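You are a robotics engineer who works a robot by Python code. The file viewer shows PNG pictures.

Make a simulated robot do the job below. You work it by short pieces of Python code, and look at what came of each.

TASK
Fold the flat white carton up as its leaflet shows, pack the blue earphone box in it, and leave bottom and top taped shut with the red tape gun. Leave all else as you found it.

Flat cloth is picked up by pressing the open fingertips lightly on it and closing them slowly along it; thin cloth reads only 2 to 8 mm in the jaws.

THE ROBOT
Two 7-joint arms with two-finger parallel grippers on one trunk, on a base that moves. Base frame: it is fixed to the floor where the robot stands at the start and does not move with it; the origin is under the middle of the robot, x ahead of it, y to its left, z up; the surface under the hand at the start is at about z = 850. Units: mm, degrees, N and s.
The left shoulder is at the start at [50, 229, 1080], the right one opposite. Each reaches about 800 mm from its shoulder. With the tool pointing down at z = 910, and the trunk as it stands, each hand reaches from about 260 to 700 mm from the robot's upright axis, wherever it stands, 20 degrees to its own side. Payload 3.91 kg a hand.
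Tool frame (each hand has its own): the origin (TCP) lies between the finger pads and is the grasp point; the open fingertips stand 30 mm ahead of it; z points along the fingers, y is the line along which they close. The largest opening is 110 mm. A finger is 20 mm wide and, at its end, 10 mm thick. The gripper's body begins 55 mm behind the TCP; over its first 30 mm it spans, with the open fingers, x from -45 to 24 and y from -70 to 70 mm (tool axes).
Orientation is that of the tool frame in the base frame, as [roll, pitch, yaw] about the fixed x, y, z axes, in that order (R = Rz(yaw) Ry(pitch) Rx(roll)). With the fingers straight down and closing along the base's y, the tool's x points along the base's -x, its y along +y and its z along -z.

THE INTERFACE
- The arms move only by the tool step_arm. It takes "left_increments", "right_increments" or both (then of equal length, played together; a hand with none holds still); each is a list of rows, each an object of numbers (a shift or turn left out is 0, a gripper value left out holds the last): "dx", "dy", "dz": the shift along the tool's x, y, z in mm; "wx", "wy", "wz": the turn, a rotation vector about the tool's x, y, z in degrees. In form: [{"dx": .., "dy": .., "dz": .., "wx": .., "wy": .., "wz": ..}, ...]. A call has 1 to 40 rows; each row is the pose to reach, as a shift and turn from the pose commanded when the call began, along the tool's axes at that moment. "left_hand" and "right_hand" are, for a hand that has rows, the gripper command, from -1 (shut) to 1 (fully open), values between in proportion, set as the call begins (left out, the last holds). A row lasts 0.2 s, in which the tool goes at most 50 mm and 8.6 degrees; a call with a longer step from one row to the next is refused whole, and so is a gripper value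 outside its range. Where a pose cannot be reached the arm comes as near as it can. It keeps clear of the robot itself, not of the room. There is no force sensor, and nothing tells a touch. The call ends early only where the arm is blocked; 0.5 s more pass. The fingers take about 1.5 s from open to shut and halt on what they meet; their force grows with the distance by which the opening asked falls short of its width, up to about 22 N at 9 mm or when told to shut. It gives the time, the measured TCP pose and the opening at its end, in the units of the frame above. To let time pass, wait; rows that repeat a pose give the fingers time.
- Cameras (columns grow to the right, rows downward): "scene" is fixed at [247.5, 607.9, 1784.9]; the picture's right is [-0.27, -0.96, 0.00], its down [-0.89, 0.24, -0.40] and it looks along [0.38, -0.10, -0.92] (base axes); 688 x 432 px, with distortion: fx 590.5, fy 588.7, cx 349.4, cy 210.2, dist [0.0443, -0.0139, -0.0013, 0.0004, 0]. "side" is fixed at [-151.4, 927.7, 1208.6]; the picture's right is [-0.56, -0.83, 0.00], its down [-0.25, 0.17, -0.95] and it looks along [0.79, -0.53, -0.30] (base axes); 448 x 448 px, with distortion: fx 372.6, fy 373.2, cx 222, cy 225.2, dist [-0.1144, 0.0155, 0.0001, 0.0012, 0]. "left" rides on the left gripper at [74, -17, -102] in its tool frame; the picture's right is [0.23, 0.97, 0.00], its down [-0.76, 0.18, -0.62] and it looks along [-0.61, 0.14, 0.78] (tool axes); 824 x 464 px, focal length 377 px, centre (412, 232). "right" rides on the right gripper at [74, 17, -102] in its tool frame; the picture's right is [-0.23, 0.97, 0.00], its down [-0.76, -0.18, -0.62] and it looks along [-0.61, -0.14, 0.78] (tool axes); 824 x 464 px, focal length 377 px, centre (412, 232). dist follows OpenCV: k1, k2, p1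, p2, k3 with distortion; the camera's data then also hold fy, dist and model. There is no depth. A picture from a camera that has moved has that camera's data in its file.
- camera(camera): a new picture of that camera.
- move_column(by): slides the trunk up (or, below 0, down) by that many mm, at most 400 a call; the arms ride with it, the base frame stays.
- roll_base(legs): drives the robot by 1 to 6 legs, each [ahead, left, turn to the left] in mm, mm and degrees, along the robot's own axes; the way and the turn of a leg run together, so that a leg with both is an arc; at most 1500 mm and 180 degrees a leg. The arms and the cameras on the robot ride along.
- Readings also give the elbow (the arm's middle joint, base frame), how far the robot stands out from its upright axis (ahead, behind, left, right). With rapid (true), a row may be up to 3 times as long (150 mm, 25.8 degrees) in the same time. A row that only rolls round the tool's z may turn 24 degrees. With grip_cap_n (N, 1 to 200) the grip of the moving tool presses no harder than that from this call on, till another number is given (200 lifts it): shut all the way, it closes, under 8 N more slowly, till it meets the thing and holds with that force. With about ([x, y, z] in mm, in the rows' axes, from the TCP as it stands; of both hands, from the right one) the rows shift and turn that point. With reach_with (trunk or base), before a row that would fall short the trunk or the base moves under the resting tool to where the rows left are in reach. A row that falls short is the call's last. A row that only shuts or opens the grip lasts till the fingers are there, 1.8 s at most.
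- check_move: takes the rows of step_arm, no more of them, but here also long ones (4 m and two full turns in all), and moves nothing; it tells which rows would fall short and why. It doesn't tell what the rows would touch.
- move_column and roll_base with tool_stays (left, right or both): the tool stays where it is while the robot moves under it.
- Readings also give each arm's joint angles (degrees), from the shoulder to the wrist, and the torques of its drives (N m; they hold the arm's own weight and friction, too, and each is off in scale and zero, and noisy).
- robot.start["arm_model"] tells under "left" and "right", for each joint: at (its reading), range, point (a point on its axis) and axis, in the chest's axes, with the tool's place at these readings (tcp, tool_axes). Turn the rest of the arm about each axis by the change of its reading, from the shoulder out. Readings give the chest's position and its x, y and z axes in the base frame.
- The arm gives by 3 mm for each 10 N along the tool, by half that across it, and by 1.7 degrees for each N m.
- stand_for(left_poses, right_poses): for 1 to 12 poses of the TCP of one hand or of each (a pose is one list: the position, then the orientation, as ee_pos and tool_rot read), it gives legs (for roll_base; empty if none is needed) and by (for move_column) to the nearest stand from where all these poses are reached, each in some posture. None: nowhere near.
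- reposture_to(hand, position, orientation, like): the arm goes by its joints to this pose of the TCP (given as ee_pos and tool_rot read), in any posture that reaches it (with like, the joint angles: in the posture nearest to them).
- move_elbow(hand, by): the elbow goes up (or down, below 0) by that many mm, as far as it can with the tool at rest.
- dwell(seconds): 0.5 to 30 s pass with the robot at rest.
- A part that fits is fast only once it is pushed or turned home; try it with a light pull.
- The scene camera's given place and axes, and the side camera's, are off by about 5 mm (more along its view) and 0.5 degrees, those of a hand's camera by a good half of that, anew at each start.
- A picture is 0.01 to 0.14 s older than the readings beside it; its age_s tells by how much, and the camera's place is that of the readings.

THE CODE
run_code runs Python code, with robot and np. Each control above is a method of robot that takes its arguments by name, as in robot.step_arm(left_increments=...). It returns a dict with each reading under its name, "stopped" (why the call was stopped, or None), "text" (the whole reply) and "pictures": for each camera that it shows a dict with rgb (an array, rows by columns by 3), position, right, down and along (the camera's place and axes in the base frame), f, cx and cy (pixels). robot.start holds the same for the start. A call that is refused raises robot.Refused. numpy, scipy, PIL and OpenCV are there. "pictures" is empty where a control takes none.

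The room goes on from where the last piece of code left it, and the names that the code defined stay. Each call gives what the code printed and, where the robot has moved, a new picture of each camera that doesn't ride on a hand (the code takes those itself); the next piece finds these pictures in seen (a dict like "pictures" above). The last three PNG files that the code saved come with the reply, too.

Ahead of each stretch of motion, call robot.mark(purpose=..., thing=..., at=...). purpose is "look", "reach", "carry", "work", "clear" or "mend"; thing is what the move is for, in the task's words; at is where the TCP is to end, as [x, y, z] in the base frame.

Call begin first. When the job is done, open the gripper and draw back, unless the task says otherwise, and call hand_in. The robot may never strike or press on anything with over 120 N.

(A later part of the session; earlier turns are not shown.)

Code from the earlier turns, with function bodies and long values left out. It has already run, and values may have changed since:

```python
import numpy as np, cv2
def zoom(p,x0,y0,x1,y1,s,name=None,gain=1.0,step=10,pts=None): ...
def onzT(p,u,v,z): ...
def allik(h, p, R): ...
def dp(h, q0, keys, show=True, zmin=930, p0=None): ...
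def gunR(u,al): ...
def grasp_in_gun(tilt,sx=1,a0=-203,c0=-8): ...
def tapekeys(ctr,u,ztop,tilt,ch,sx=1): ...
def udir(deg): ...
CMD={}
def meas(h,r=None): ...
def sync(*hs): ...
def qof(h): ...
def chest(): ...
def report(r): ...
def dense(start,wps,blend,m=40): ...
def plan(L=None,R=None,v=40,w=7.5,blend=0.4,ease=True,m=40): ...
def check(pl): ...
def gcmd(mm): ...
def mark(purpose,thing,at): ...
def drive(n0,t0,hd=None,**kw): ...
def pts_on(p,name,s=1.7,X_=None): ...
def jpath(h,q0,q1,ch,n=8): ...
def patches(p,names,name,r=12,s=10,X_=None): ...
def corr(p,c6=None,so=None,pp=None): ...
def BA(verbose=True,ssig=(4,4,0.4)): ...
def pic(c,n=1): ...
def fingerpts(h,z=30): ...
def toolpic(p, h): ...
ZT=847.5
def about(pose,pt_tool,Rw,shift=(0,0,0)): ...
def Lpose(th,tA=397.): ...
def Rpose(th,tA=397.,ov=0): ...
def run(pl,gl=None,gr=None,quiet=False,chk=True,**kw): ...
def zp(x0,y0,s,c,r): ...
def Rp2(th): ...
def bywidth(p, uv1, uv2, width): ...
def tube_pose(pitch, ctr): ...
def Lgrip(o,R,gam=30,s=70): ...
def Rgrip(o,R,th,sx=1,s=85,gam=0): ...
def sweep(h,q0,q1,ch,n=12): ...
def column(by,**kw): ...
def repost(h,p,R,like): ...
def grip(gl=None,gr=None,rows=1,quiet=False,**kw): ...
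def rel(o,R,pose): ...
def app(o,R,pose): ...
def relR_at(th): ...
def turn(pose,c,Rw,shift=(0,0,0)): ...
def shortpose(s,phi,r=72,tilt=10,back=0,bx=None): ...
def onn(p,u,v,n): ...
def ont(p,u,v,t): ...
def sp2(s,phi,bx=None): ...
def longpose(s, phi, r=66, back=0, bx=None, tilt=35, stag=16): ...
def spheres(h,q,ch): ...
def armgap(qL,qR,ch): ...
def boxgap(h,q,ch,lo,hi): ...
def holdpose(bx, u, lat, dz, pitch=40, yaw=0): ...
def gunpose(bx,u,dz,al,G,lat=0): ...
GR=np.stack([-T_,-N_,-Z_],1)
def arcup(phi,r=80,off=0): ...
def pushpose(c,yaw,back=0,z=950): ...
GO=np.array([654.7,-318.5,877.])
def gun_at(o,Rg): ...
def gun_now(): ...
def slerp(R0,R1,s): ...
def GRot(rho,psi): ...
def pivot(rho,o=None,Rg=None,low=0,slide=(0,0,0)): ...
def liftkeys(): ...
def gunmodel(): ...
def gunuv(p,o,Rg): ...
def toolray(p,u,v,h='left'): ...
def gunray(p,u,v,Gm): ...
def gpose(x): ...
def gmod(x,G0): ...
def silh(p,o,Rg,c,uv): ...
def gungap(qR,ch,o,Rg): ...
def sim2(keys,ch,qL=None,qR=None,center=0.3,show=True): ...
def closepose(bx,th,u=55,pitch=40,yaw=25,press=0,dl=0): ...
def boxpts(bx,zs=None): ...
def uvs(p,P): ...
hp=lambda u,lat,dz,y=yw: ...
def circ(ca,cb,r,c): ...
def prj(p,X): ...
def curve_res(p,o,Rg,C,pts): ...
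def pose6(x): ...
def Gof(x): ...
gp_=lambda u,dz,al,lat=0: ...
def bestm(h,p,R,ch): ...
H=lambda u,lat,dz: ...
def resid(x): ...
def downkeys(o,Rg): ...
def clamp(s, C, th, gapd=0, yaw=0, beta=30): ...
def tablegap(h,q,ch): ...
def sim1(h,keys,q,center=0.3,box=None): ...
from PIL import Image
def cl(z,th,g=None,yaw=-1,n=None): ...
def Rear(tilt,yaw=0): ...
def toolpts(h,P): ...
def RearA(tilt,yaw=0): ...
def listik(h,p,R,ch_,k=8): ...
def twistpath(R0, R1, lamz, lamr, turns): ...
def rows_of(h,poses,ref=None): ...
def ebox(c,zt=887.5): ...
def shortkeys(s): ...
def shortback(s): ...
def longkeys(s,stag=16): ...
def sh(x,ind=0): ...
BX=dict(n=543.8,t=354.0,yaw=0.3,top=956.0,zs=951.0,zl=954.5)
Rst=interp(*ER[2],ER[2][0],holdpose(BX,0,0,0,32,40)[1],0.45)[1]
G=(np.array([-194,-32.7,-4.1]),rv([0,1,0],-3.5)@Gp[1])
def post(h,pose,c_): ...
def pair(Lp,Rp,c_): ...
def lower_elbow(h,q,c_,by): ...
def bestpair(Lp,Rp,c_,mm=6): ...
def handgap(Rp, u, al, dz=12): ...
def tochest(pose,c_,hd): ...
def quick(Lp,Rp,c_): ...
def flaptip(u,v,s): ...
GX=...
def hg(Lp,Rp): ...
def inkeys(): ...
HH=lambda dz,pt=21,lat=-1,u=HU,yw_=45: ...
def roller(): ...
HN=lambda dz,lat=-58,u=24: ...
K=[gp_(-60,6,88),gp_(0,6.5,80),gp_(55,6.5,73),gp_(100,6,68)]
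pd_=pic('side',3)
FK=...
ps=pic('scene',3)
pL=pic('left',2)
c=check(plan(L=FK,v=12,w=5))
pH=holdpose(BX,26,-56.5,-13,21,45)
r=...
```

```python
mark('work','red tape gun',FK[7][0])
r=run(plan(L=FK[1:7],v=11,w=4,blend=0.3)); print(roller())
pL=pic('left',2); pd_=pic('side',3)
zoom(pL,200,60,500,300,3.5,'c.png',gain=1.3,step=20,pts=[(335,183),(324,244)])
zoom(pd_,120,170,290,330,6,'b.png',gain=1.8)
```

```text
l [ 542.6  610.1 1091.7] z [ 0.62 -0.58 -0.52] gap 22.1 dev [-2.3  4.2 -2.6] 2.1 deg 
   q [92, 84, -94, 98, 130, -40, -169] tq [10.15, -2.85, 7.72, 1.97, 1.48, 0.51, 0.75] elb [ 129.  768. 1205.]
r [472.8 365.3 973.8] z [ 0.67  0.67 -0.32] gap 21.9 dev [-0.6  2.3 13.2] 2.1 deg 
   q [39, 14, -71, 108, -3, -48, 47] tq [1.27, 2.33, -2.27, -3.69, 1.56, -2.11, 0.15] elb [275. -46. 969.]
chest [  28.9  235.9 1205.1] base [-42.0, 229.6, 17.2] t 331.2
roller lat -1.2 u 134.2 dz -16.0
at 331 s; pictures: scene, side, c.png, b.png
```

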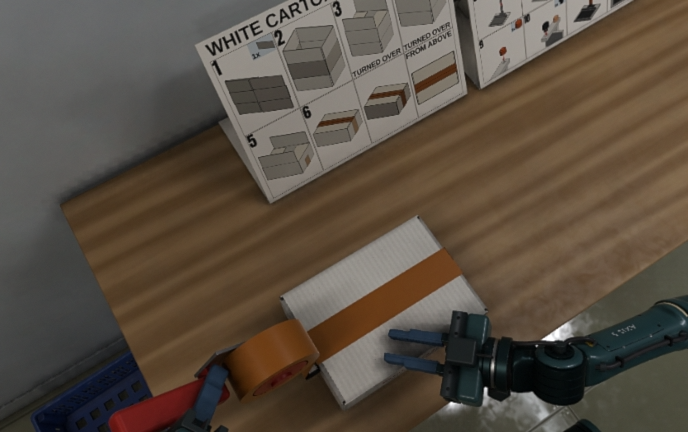

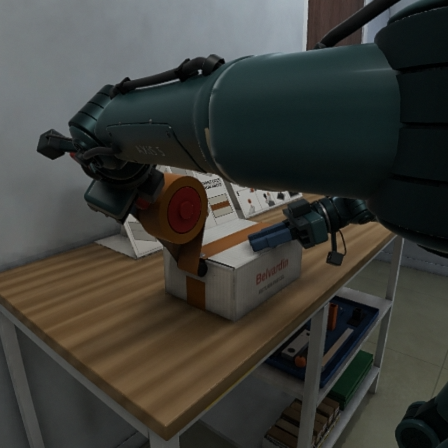

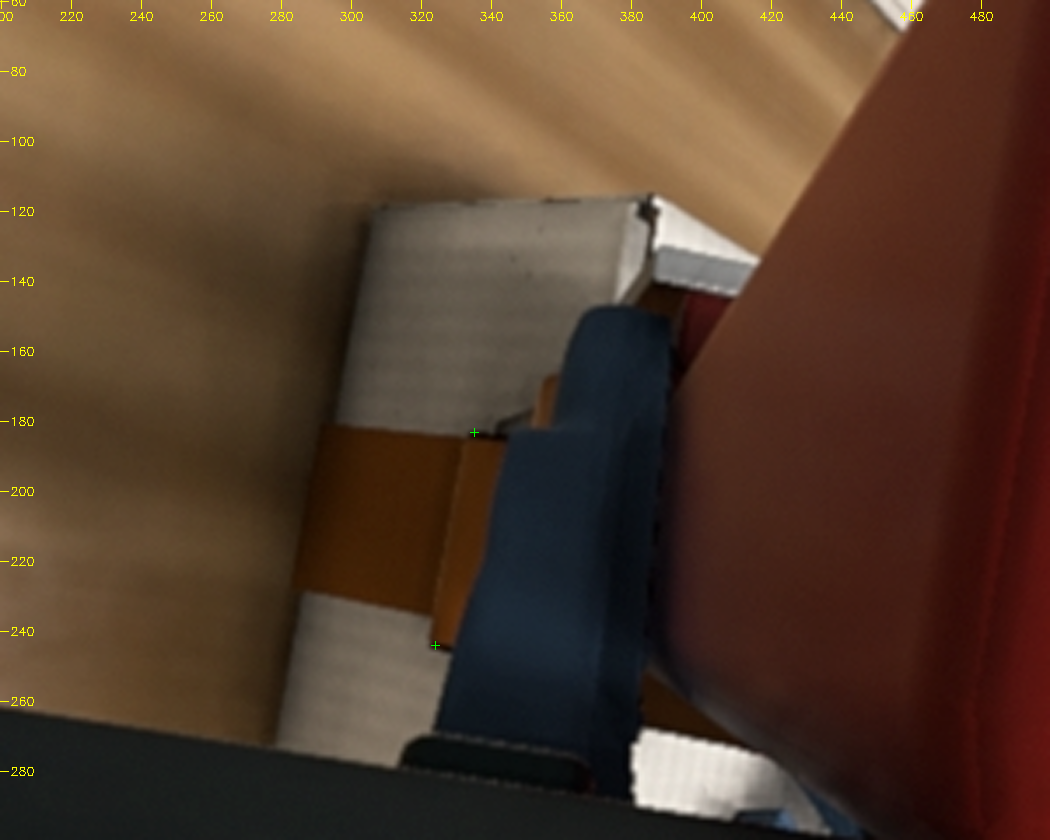

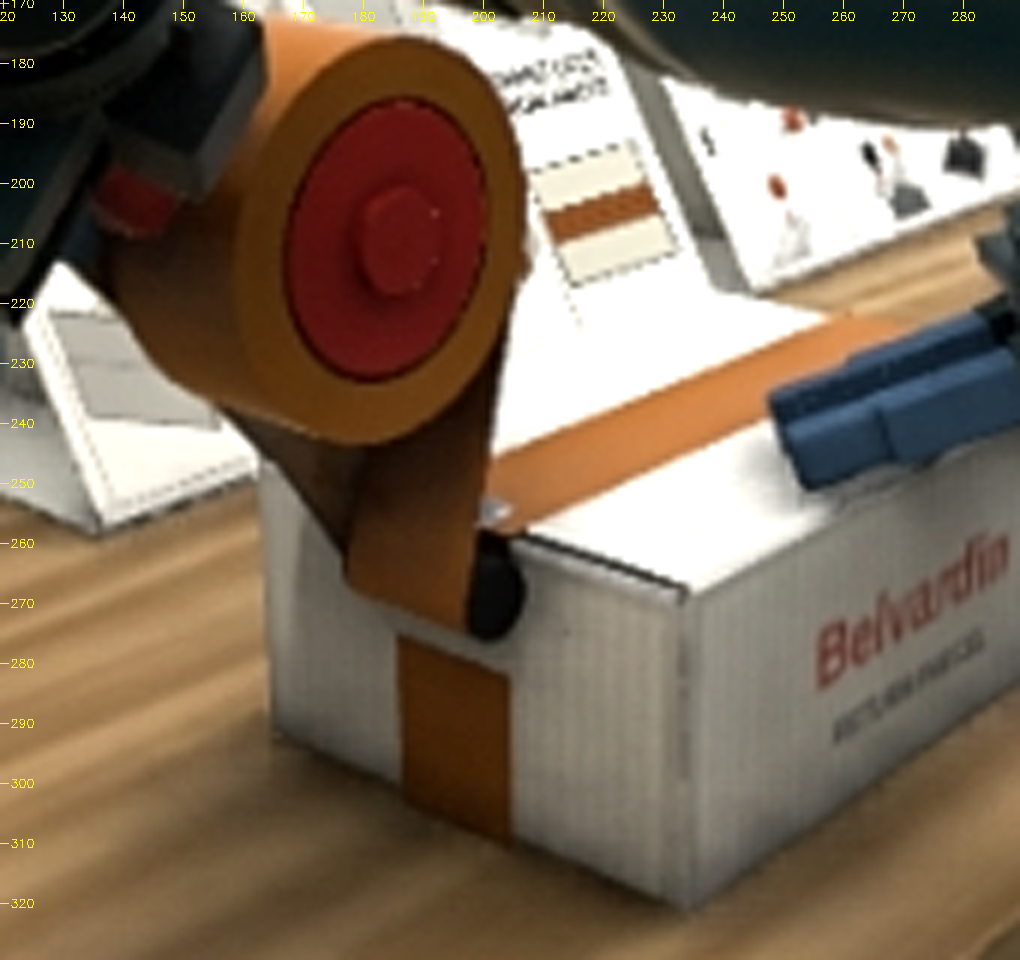

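```python
pl=plan(L=[gp_(124.5,-47,40)],v=9); c=check(pl)
r=run(pl); print(roller()); pd1=pic('side',2)
r=run(plan(L=[gp_(125,-48,47),gp_(127,-48,54)],v=9,w=2.5)); print(roller()); pd2=pic('side',2)
mark('clear','red tape gun',gp_(162,-16,62)[0])
r=run(plan(L=[gp_(145,-43,57),gp_(162,-16,62)],v=12,w=3)); print(roller())
pd3=pic('side',3); pL=pic('left',2)
Image.fromarray(np.hstack([zoom(p,130,220,250,330,4,gain=1.8) for p in(pd1,pd2,pd3)])).save('b.png')
zoom(pL,200,60,500,300,3.5,'c.png',gain=1.3,step=20,pts=[(335,183),(324,244)])
```

```text
check (6 rows): every row is in reach
l [ 543.2  609.4 1054.9] z [ 0.62 -0.58 -0.52] gap 22.4 dev [-1.6  3.5 -1.4] 2.1 deg 
   q [59, 83, -65, 97, 128, -38, -172] tq [11.11, 2.75, 7.76, 2.12, 1.28, 0.46, 0.73] elb [ 130.  770. 1184.]
r [472.8 365.3 973.8] z [ 0.67  0.67 -0.32] gap 21.9 dev [-0.6  2.3 13.2] 2.1 deg 
   q [39, 14, -71, 108, -3, -48, 47] tq [0.59, 2.57, -2.34, -3.21, 1.56, -2.1, 0.2] elb [278. -51. 972.]
chest [  29.2  236.4 1204. ] base [-42.0, 229.6, 17.2] t 332.7
roller lat -0.3 u 133.3 dz -52.7
l [ 543.5  571.3 1081.7] z [ 0.62 -0.44 -0.65] gap 22.4 dev [-1.   2.9  0. ] 2.2 deg 
   q [68, 80, -65, 106, 97, -46, -146] tq [10.7, 0.58, 7.78, 1.44, 1.1, 1.41, 0.55] elb [ 151.  767. 1186.]
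r [472.8 365.3 973.8] z [ 0.67  0.67 -0.32] gap 21.9 dev [-0.6  2.3 13.2] 2.1 deg 
   q [39, 14, -71, 108, -3, -48, 47] tq [0.95, 2.49, -2.32, -3.25, 1.6, -2.2, 0.17] elb [278. -51. 972.]
chest [  29.2  236.3 1204. ] base [-42.0, 229.6, 17.2] t 334.6
roller lat -1.6 u 136.7 dz -51.2
l [ 545.8  577.7 1122.7] z [ 0.62 -0.37 -0.69] gap 21.9 dev [ 1.1 -0.4 -1.4] 0.1 deg 
   q [73, 78, -62, 106, 93, -56, -144] tq [11.2, 2.07, 7.67, 0.56, 0.09, 1.03, 0.24] elb [ 157.  763. 1188.]
r [472.9 365.  973.8] z [ 0.67  0.67 -0.32] gap 21.9 dev [-0.5  1.9 13.2] 2.1 deg 
   q [39, 14, -71, 108, -3, -48, 47] tq [1.17, 2.59, -2.24, -3.1, 1.51, -2.16, 0.16] elb [278. -51. 972.]
chest [  29.3  235.9 1204. ] base [-42.0, 229.6, 17.2] t 336.8
roller lat 1.0 u 161.8 dz -17.5
at 337 s; pictures: scene, side, b.png, c.png
```

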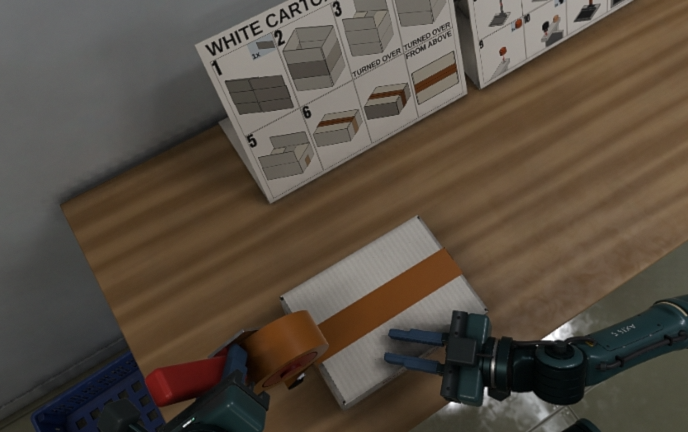

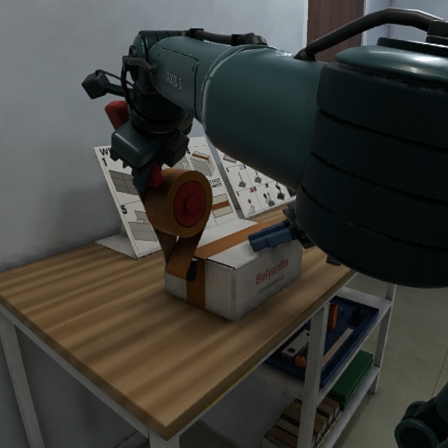

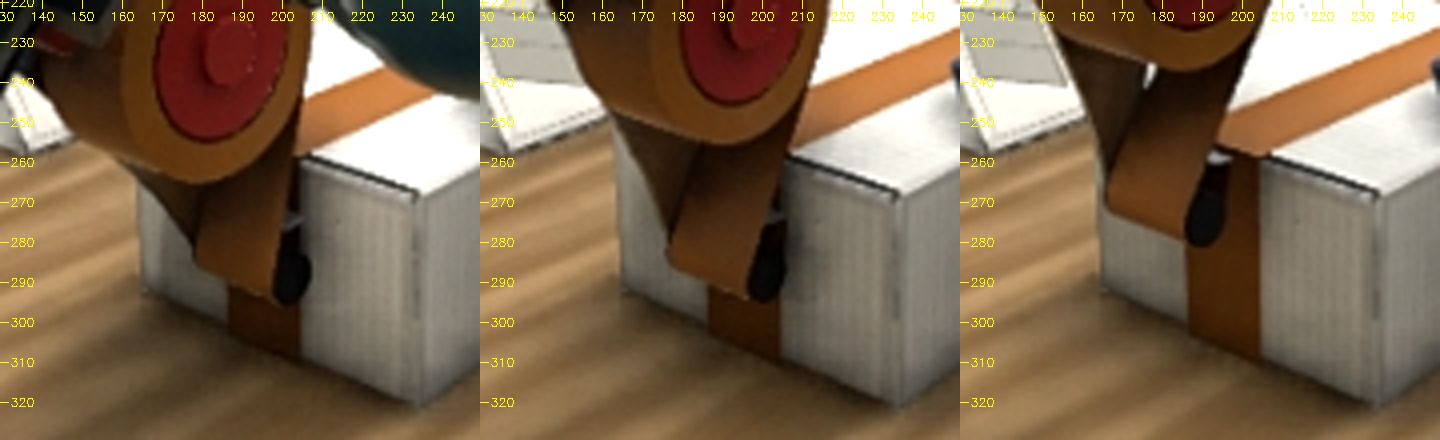

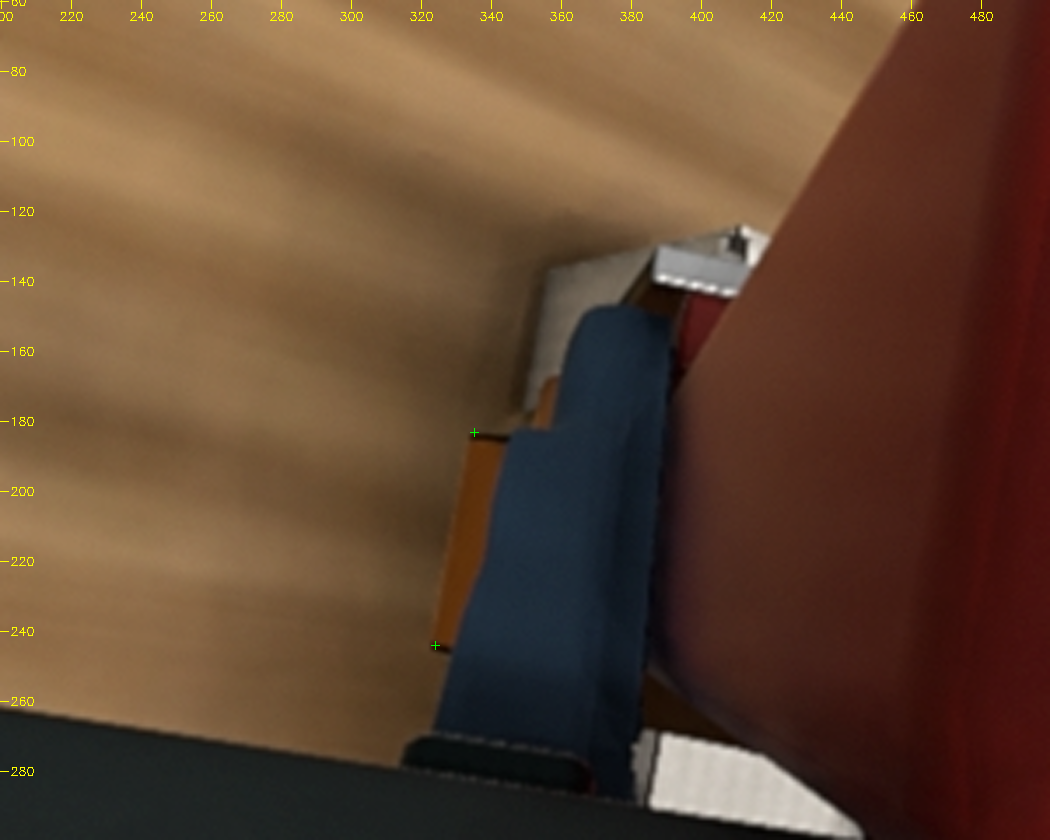

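```python
pd_=pic('side',6); ps=pic('scene',6)
zoom(pd_,155,235,235,320,11,'b.png',gain=2.3)
zoom(ps,250,300,370,420,8,'a.png',gain=2.0)
```

```text
at 337 s; pictures: b.png, a.png
```

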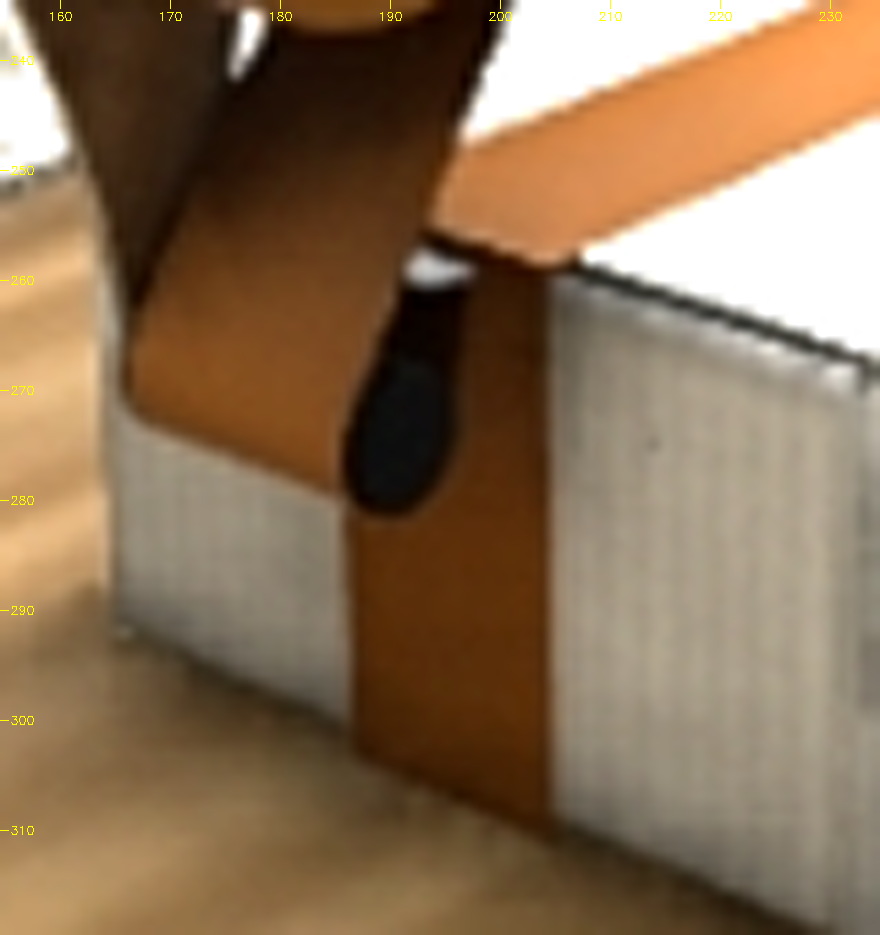

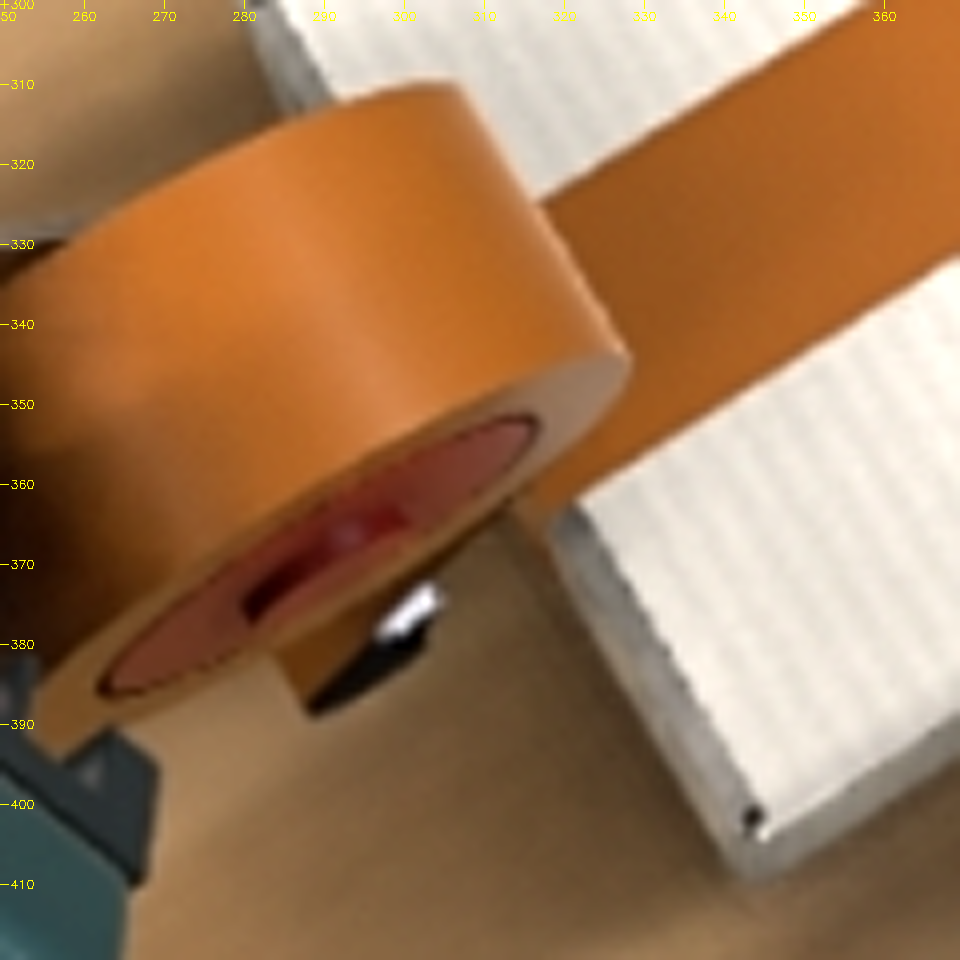

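```python
ch=chest().copy()
stR=(np.array([ch[0]+405,ch[1]-245,1062.]),Rst)
keys=[('a',gp_(158,32,68),holdpose(BX,22,-62,30,23,45)),('b',gp_(95,52,76),holdpose(BX,-90,-85,68,32,50)),('c',gp_(10,52,84),holdpose(BX,-220,-100,78,40,58)),('d',gp_(-85,48,92),stR)]
qL,qR,worst=sim2(keys,ch)
pl=plan(L=[k[1] for k in keys],R=[k[2] for k in keys],v=32); print([hg(a,b) for a,b in zip(pl['left'],pl['right'])])
def gunbox(Lp):
    Rg=Lp[1]@G[1].T; X=Lp[0]-Rg@G[0]+GX@Rg.T
    return round(np.linalg.norm(np.maximum(np.maximum(np.array([458,231,ZT])-X,X-np.array([637,477,954])),0),axis=1).min())
print([gunbox(a) for a in pl['left']])
c=check(pl)
if 'every row is in reach' in c['text'] and worst>20:
    mark('carry','red tape gun',(678,-122,881))
    r=run(pl,gr=60)
    ps=pic('scene',3); pR_=pic('right',2); pd_=pic('side',3)
    Image.fromarray(pR_['rgb']).save('a.png'); zoom(pd_,140,190,320,330,6,'b.png',gain=1.6)
```

```text
a       L [  82   72  -59  108   87  -70 -137] m35 e0 R [ 44  13 -70 113   6 -57  45] m31 e0 arm (227, (17, 17)) gun (104, (3, 17)) Relb [297 -46 989]
b       L [  92   58  -65  112   77  -82 -122] m32 e0 R [ 52  34 -64 130  34 -62  37] m14 e0 arm (230, (17, 17)) gun (111, (2, 17)) Relb [ 295 -154 1049]
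c       L [ 103   38  -78  109   72  -88 -108] m27 e0 R [ 57  63 -59 133  73 -51   9] m11 e0 arm (221, (12, 14)) gun (132, (2, 17)) Relb [ 216 -262 1129]
d       L [ 112   14  -90   95   73  -89 -100] m26 e0 R [ 54  83 -53 122 111 -53 -39] m13 e0 arm (206, (12, 14)) gun (153, (2, 17)) Relb [ 128 -299 1183]
[103, 103, 108, 114, 121, 128, 135, 142, 149, 155, 161, 164, 165, 166, 167]
[26, 28, 28, 30, 34, 38, 39, 39, 39, 39, 38, 37, 36, 36, 36]
check (15 rows): every row is in reach
l [ 541.7  228.2 1192.7] z [ 0.62  0.02 -0.78] gap 21.9 dev [-0.4 -1.2 -1.5] 0.2 deg 
   q [99, 12, -75, 94, 62, -101, -105] tq [16.53, 0.1, 6.89, -0.55, -0.85, 0.18, 0.05] elb [ 381.  508. 1257.]
r [ 435.6   -9.4 1061.3] z [ 0.3   0.65 -0.7 ] gap 59.9 dev [ 1.3 -0.3 -0.7] 0.3 deg 
   q [53, 83, -52, 122, 111, -54, -38] tq [5.85, 5.09, 6.22, -0.6, 0.16, 0.67, 0.22] elb [ 130. -302. 1178.]
chest [  30.9  235.3 1202.5] base [-42.0, 229.6, 17.2] t 340.8
at 341 s; pictures: scene, side, a.png, b.png
```

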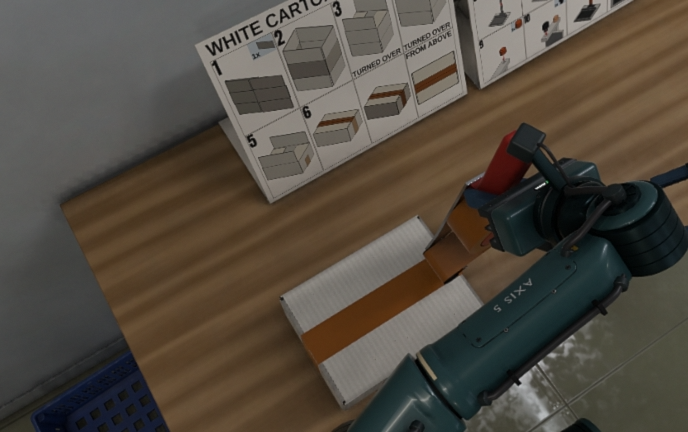

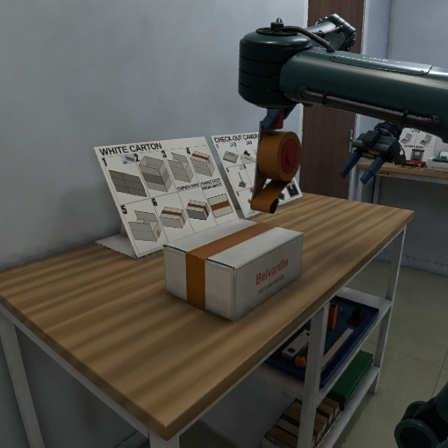

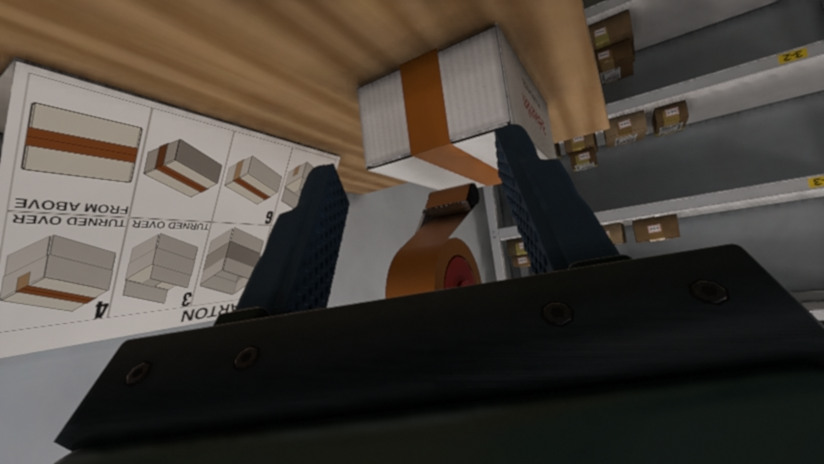

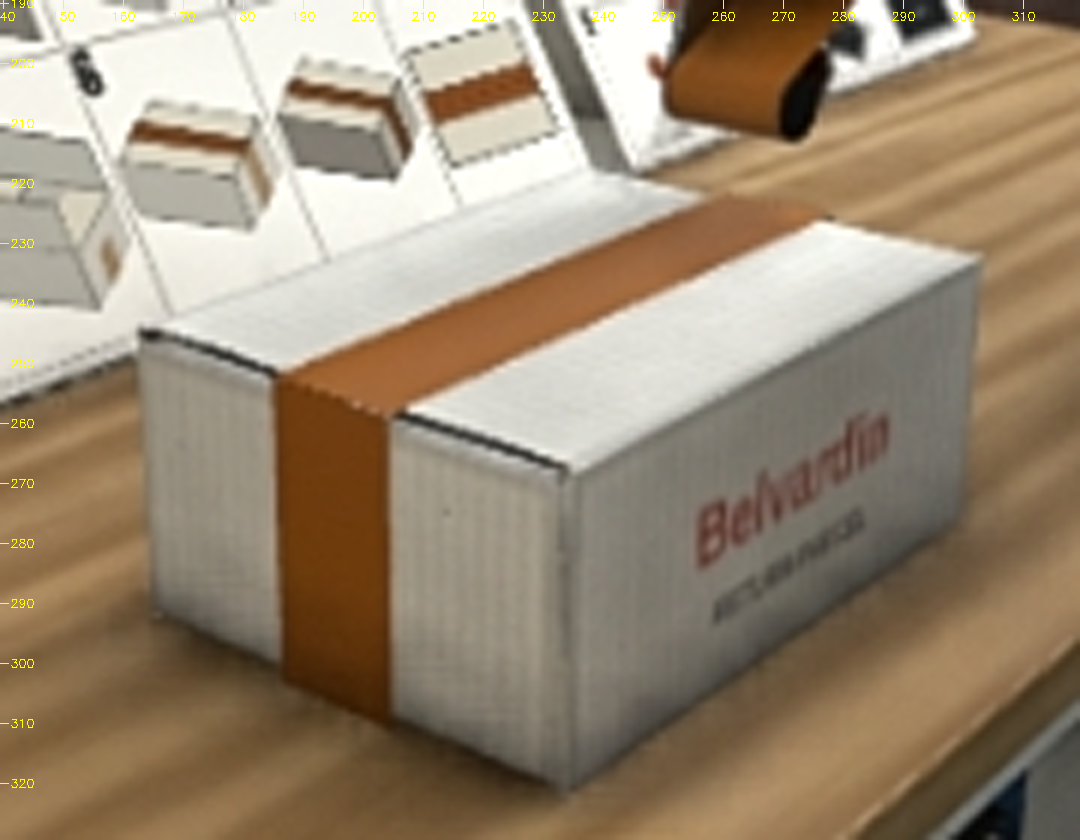

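```python
zoom(pR_,340,10,570,210,4.5,'a.png',gain=1.5,step=20)
r=drive(64,-132); sync('right'); 
dpos=meas('left')[0]-CMD['left'][0]; print(dpos.round(1)); sync('left'); report(r)
pL=pic('left',2); zoom(pL,200,60,500,300,3.5,'c.png',gain=1.3,step=20,pts=[(335,183),(324,244)])
chG=chest().copy()
for n_ in (654,646,640):
    o=np.array([n_,-318,877.]); DK=downkeys(o,GR); print('target',n_)
    _=sim1('left',[(nm,*gun_at(p,R),chG) for nm,p,R in DK],qof('left'),box=([458,231,ZT],[637,477,954]))
print(gun_now()[0].round(1))
```

```text
[  36.6 -363.    -1.8]
l [ 578.7 -133.7 1192.4] z [ 0.62  0.02 -0.78] gap 21.9 dev [0. 0. 0.] 0.0 deg 
   q [99, 12, -75, 94, 62, -101, -105] tq [16.29, 0.65, 6.81, -0.27, -0.83, 0.29, 0.03] elb [ 418.  145. 1259.]
r [ 470.1 -370.7 1062.7] z [ 0.3   0.65 -0.7 ] gap 59.9 dev [0. 0. 0.] 0.0 deg 
   q [53, 83, -52, 122, 111, -54, -38] tq [6.64, 4.76, 6.39, -0.12, 0.07, 0.67, 0.26] elb [ 162. -660. 1180.]
chest [  66.8 -124.7 1203.1] base [103.3, -99.4, 16.8] t 344.6
target 654
l u3     [ 112   -3  -95   70   76 -104  -75] m11 e0 elb [ 404   66 1315] table (307, 17) box (276, 3)
l u2     [ 106  -11 -102   45   86 -107  -61] m8 e0 elb [ 406   25 1284] table (257, 17) box (326, 3)
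l u1     [  99   -6  -97   39   92 -101  -50] m10 e0 elb [ 419   50 1249] table (202, 17) box (282, 3)
l piv50  [ 92  -7 -91  32  94 -90 -51] m16 e0 elb [ 422   47 1215] table (155, 17) box (255, 3)
l piv46  [ 90  -5 -89  35  93 -87 -51] m18 e0 elb [ 424   60 1203] table (139, 17) box (238, 3)
l piv30  [ 82   2 -81  38  96 -77 -57] m23 e0 elb [ 425   97 1163] table (101, 17) box (184, 3)
l piv15  [ 73   4 -72  34 101 -69 -70] m27 e0 elb [ 416  109 1118] table (57, 17) box (143, 3)
l piv0   [ 67  -2 -60  13 110 -70 -94] m11 e0 elb [ 405   77 1092] table (9, 17) box (147, 3)
target 646
l u3     [ 112   -3  -96   72   77 -104  -73] m11 e0 elb [ 403   69 1318] table (307, 17) box (277, 3)
l u2     [ 107  -10 -103   49   88 -106  -59] m9 e0 elb [ 406   32 1289] table (257, 17) box (327, 3)
l u1     [ 100   -4  -99   43   94 -100  -47] m10 e0 elb [ 420   61 1254] table (202, 17) box (281, 3)
l piv50  [ 93  -4 -93  38  95 -89 -48] m19 e0 elb [ 424   61 1218] table (155, 17) box (250, 3)
l piv46  [ 90  -2 -91  40  95 -86 -48] m21 e0 elb [ 426   73 1205] table (139, 17) box (232, 3)
l piv30  [ 82   5 -82  43  97 -76 -54] m25 e0 elb [ 425  109 1163] table (101, 17) box (178, 3)
l piv15  [ 73   7 -74  40 102 -68 -67] m30 e0 elb [ 414  123 1116] table (57, 17) box (133, 3)
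l piv0   [ 64   4 -63  26 110 -67 -88] m24 e0 elb [ 400  108 1076] table (9, 17) box (117, 3)
target 640
l u3     [ 113   -3  -96   73   77 -104  -72] m11 e0 elb [ 402   71 1320] table (307, 17) box (277, 3)
l u2     [ 108   -9 -104   51   89 -106  -57] m9 e0 elb [ 406   36 1293] table (257, 17) box (329, 3)
l u1     [ 101   -3 -100   46   95 -100  -45] m11 e0 elb [ 420   67 1257] table (202, 17) box (281, 3)
l piv50  [ 93  -3 -94  42  96 -89 -45] m20 e0 elb [ 425   69 1220] table (155, 17) box (247, 3)
l piv46  [ 91  -1 -92  44  96 -86 -46] m22 e0 elb [ 427   81 1207] table (139, 17) box (230, 3)
l piv30  [ 83   6 -84  47  98 -75 -52] m29 e0 elb [ 425  118 1165] table (101, 17) box (176, 3)
l piv15  [ 73   9 -76  44 103 -67 -65] m32 e0 elb [ 414  132 1116] table (57, 17) box (129, 3)
l piv0   [ 63   7 -65  32 110 -65 -85] m30 e0 elb [ 397  122 1071] table (9, 17) box (105, 3)
[582.6 -94.6 999.6]
at 345 s; pictures: scene, side, a.png, c.png
```

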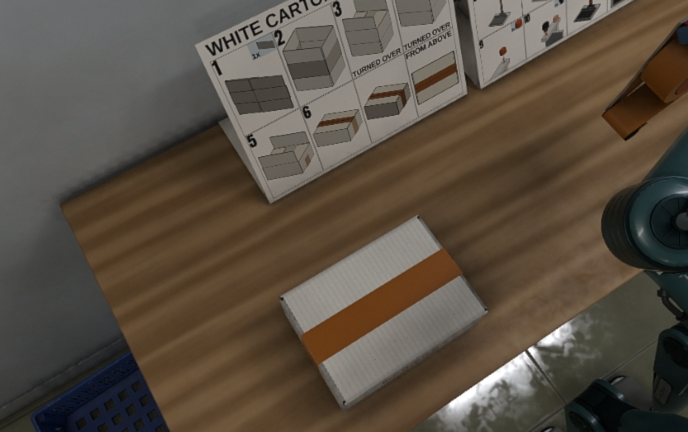

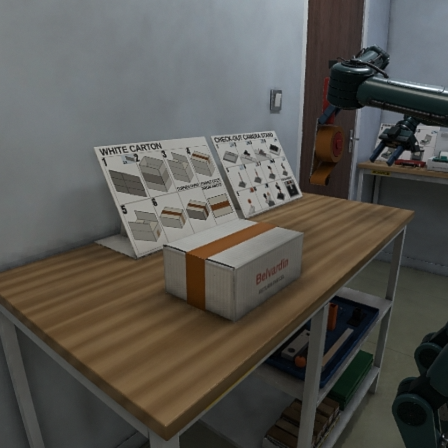

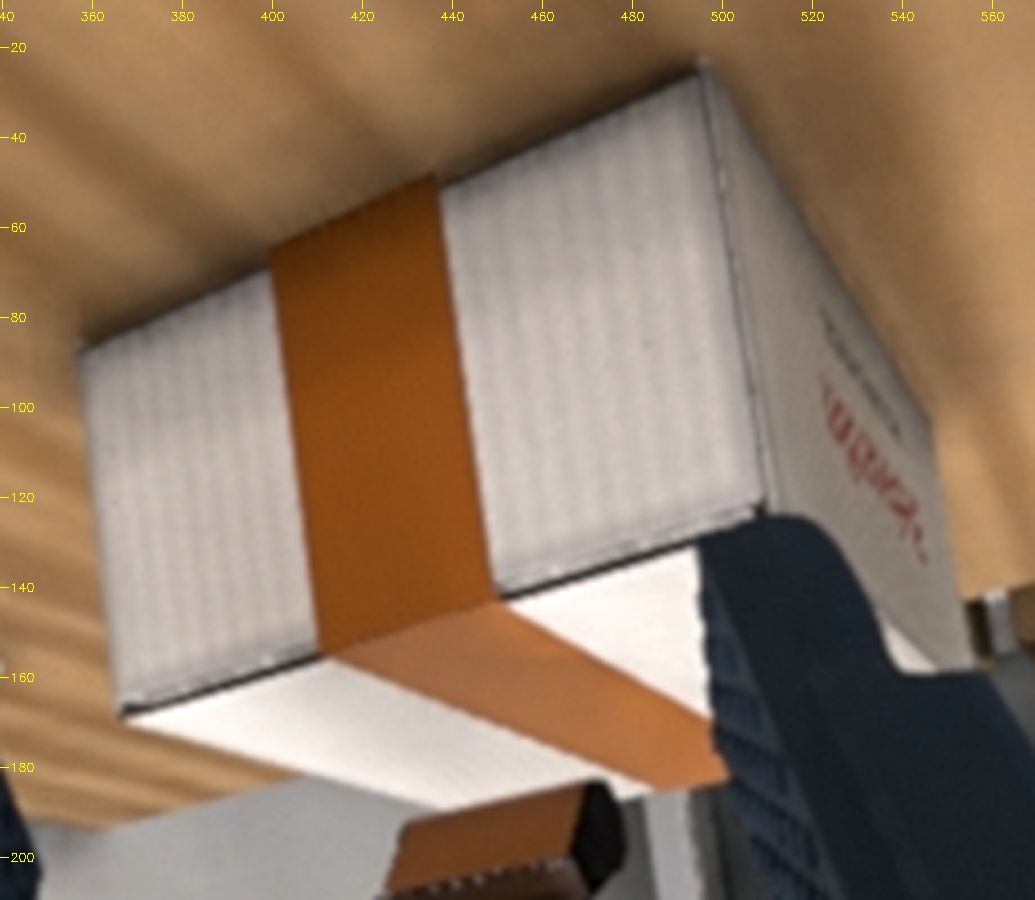

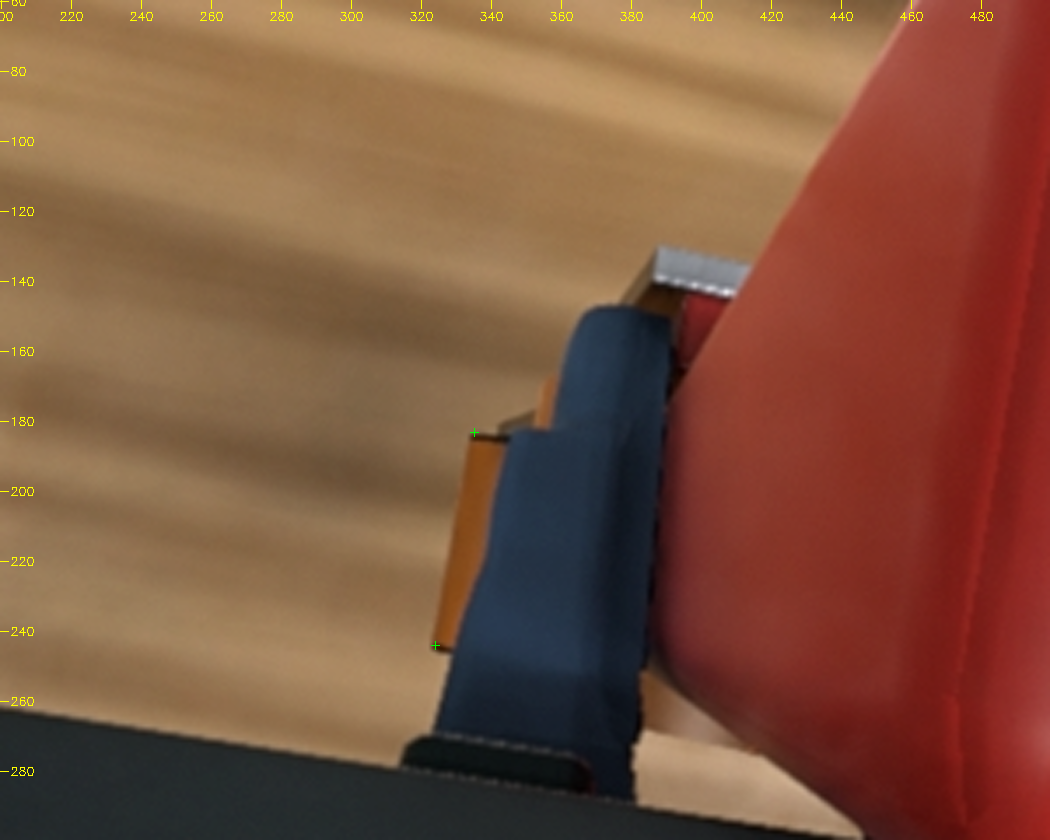

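```python
oF=np.array([648.5,-318,877.]); DK=downkeys(oF,GR)
_,_,worst=sim2([(nm,gun_at(p,R),None) for nm,p,R in DK],chG,show=False); print(worst)
pl=plan(L=[gun_at(p,R) for nm,p,R in DK],v=30,w=5.5); c=check(pl)
if 'every row is in reach' in c['text'] and worst>25:
    mark('carry','red tape gun',pl['left'][-1][0])
    r=run(pl)
    pL=pic('left',2); ps=pic('scene',3)
    zoom(pL,200,60,500,300,3.5,'c.png',gain=1.3,step=20,pts=[(335,183),(324,244)])
    zoom(ps,480,20,688,170,5,'g.png',gain=1.5,pts=gunuv(ps,GO,GR)[20::4])
```

```text
164
check (31 rows): every row is in reach
l [ 682.5 -126.   882.6] z [ 0.   -0.78 -0.63] gap 21.9 dev [ 1.3 -2.   1.5] 0.2 deg 
   q [65, 2, -63, 22, 111, -67, -90] tq [18.37, -1.95, 3.28, 2.72, 0.79, 0.15, -0.16] elb [ 404.   99. 1082.]
r [ 469.2 -371.6 1061.4] z [ 0.3   0.65 -0.7 ] gap 59.9 dev [-0.9 -0.9 -1.3] 0.1 deg 
   q [52, 83, -52, 122, 111, -53, -39] tq [6.85, 4.94, 6.2, -0.31, 0.17, 0.62, 0.23] elb [ 164. -661. 1182.]
chest [  65.6 -126.1 1205.2] base [103.3, -99.6, 16.8] t 351.2
at 351 s; pictures: scene, side, c.png, g.png
```

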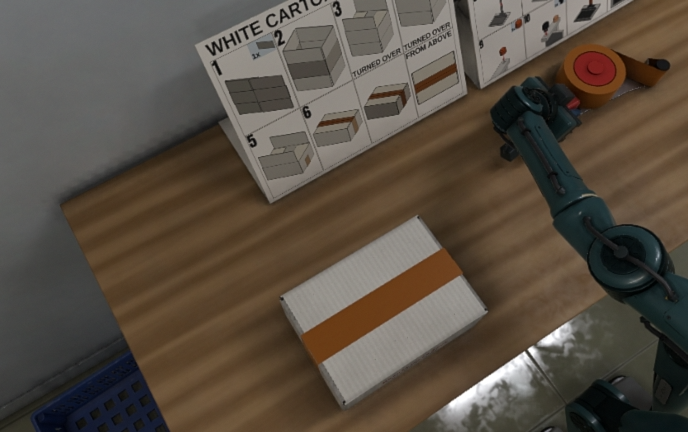

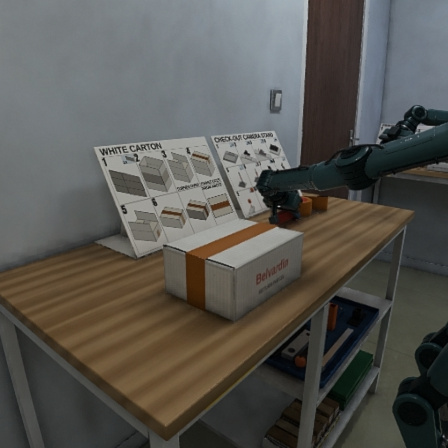

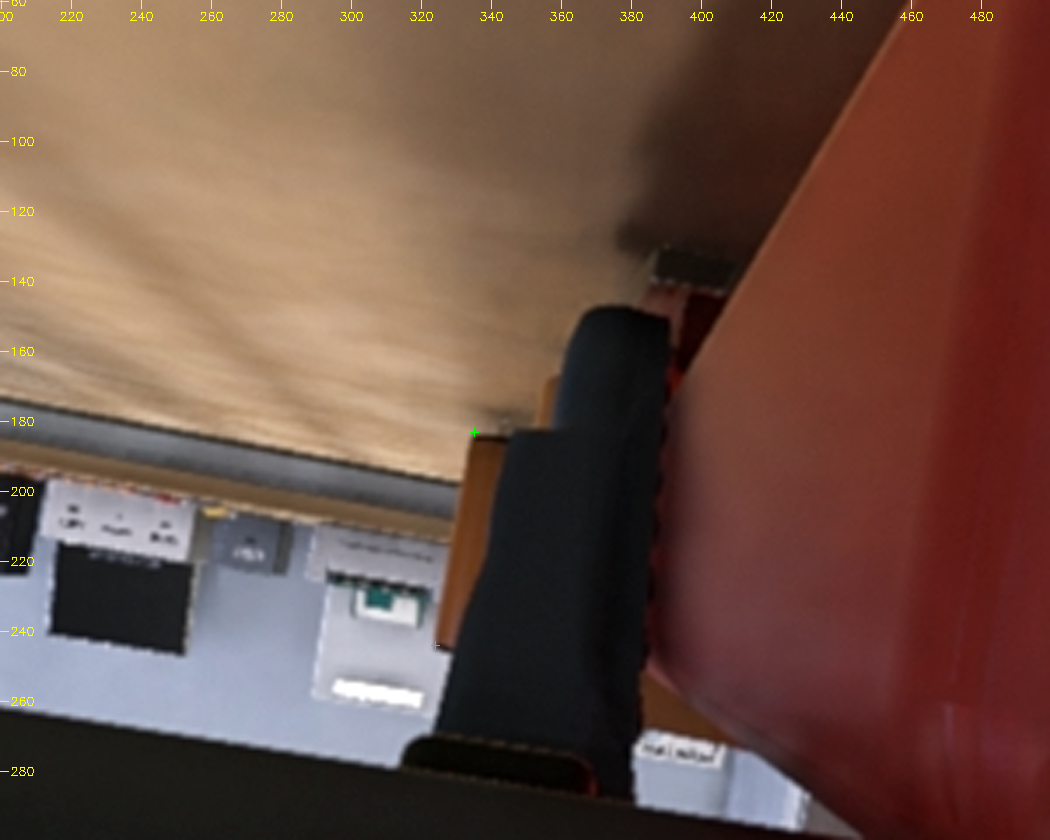

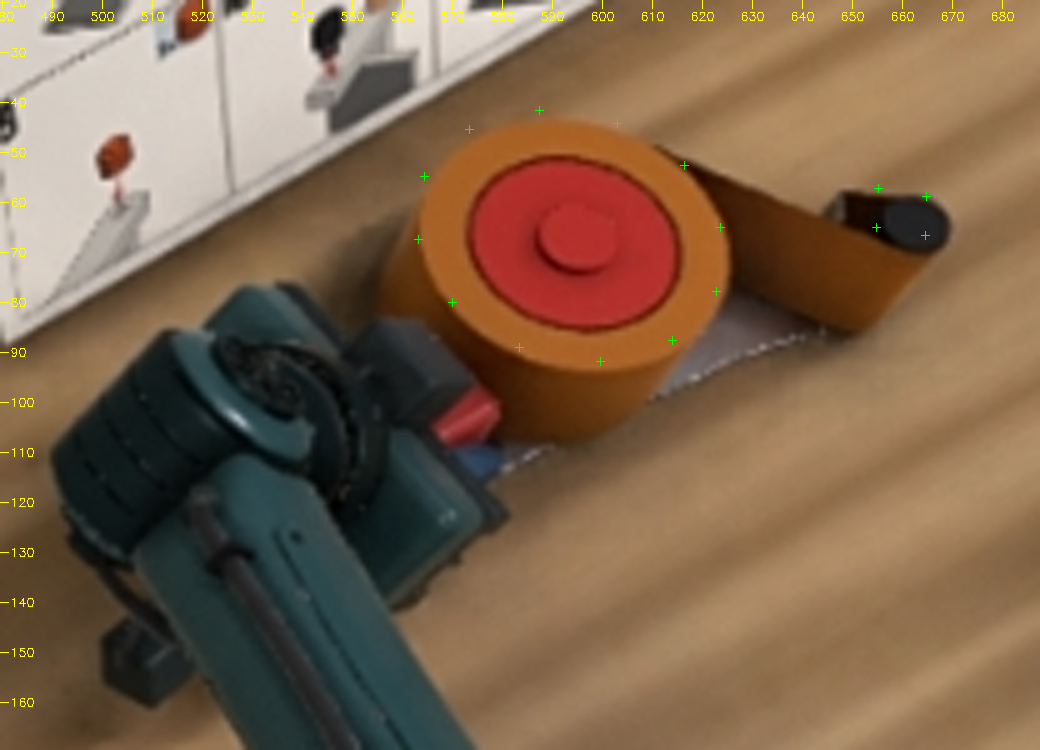

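```python
p,R=CMD['left']; end=np.array([560,-55,1040.])
mark('clear','red tape gun',end)
r=grip(gl=60,gr=110)
pl=plan(L=[(p+[0,0,80],R),(end,R)],v=30,blend=0.3)
r=run(pl)
ps=pic('scene',5); pd_=pic('side',5); pL=pic('left',2)
s0=robot.start['pictures']
Image.fromarray(np.vstack([s0['scene']['rgb'],ps['rgb']])).resize((1032,1296),Image.LANCZOS).save('a.png')
Image.fromarray(np.hstack([s0['side']['rgb'],pd_['rgb']])).resize((1344,672),Image.LANCZOS).save('b.png')
Image.fromarray(np.hstack([zoom(s0['scene'],490,25,688,170,3.5,gain=1.4,step=20),zoom(ps,490,25,688,170,3.5,gain=1.4,step=20)])).save('g.png')
```

```text
gaps 60.1 110.0 None
l [ 560.4  -58.4 1040.5] z [ 0.   -0.78 -0.63] gap 60.1 dev [ 0.4 -3.4  0.5] 0.3 deg 
   q [66, 41, -64, 94, 109, -63, -48] tq [13.5, 0.71, 6.02, 1.67, 0.38, 0.31, -0.04] elb [ 343.  295. 1110.]
r [ 469.2 -371.5 1061.5] z [ 0.3   0.65 -0.7 ] gap 110.0 dev [-0.9 -0.8 -1.2] 0.1 deg 
   q [53, 83, -52, 122, 111, -54, -38] tq [6.54, 4.56, 6.35, -0.21, 0.15, 0.7, 0.25] elb [ 166. -661. 1181.]
chest [  66.6 -126.2 1201.3] base [103.3, -99.6, 16.8] t 354.6
at 355 s; pictures: scene, side, a.png, b.png, g.png
```

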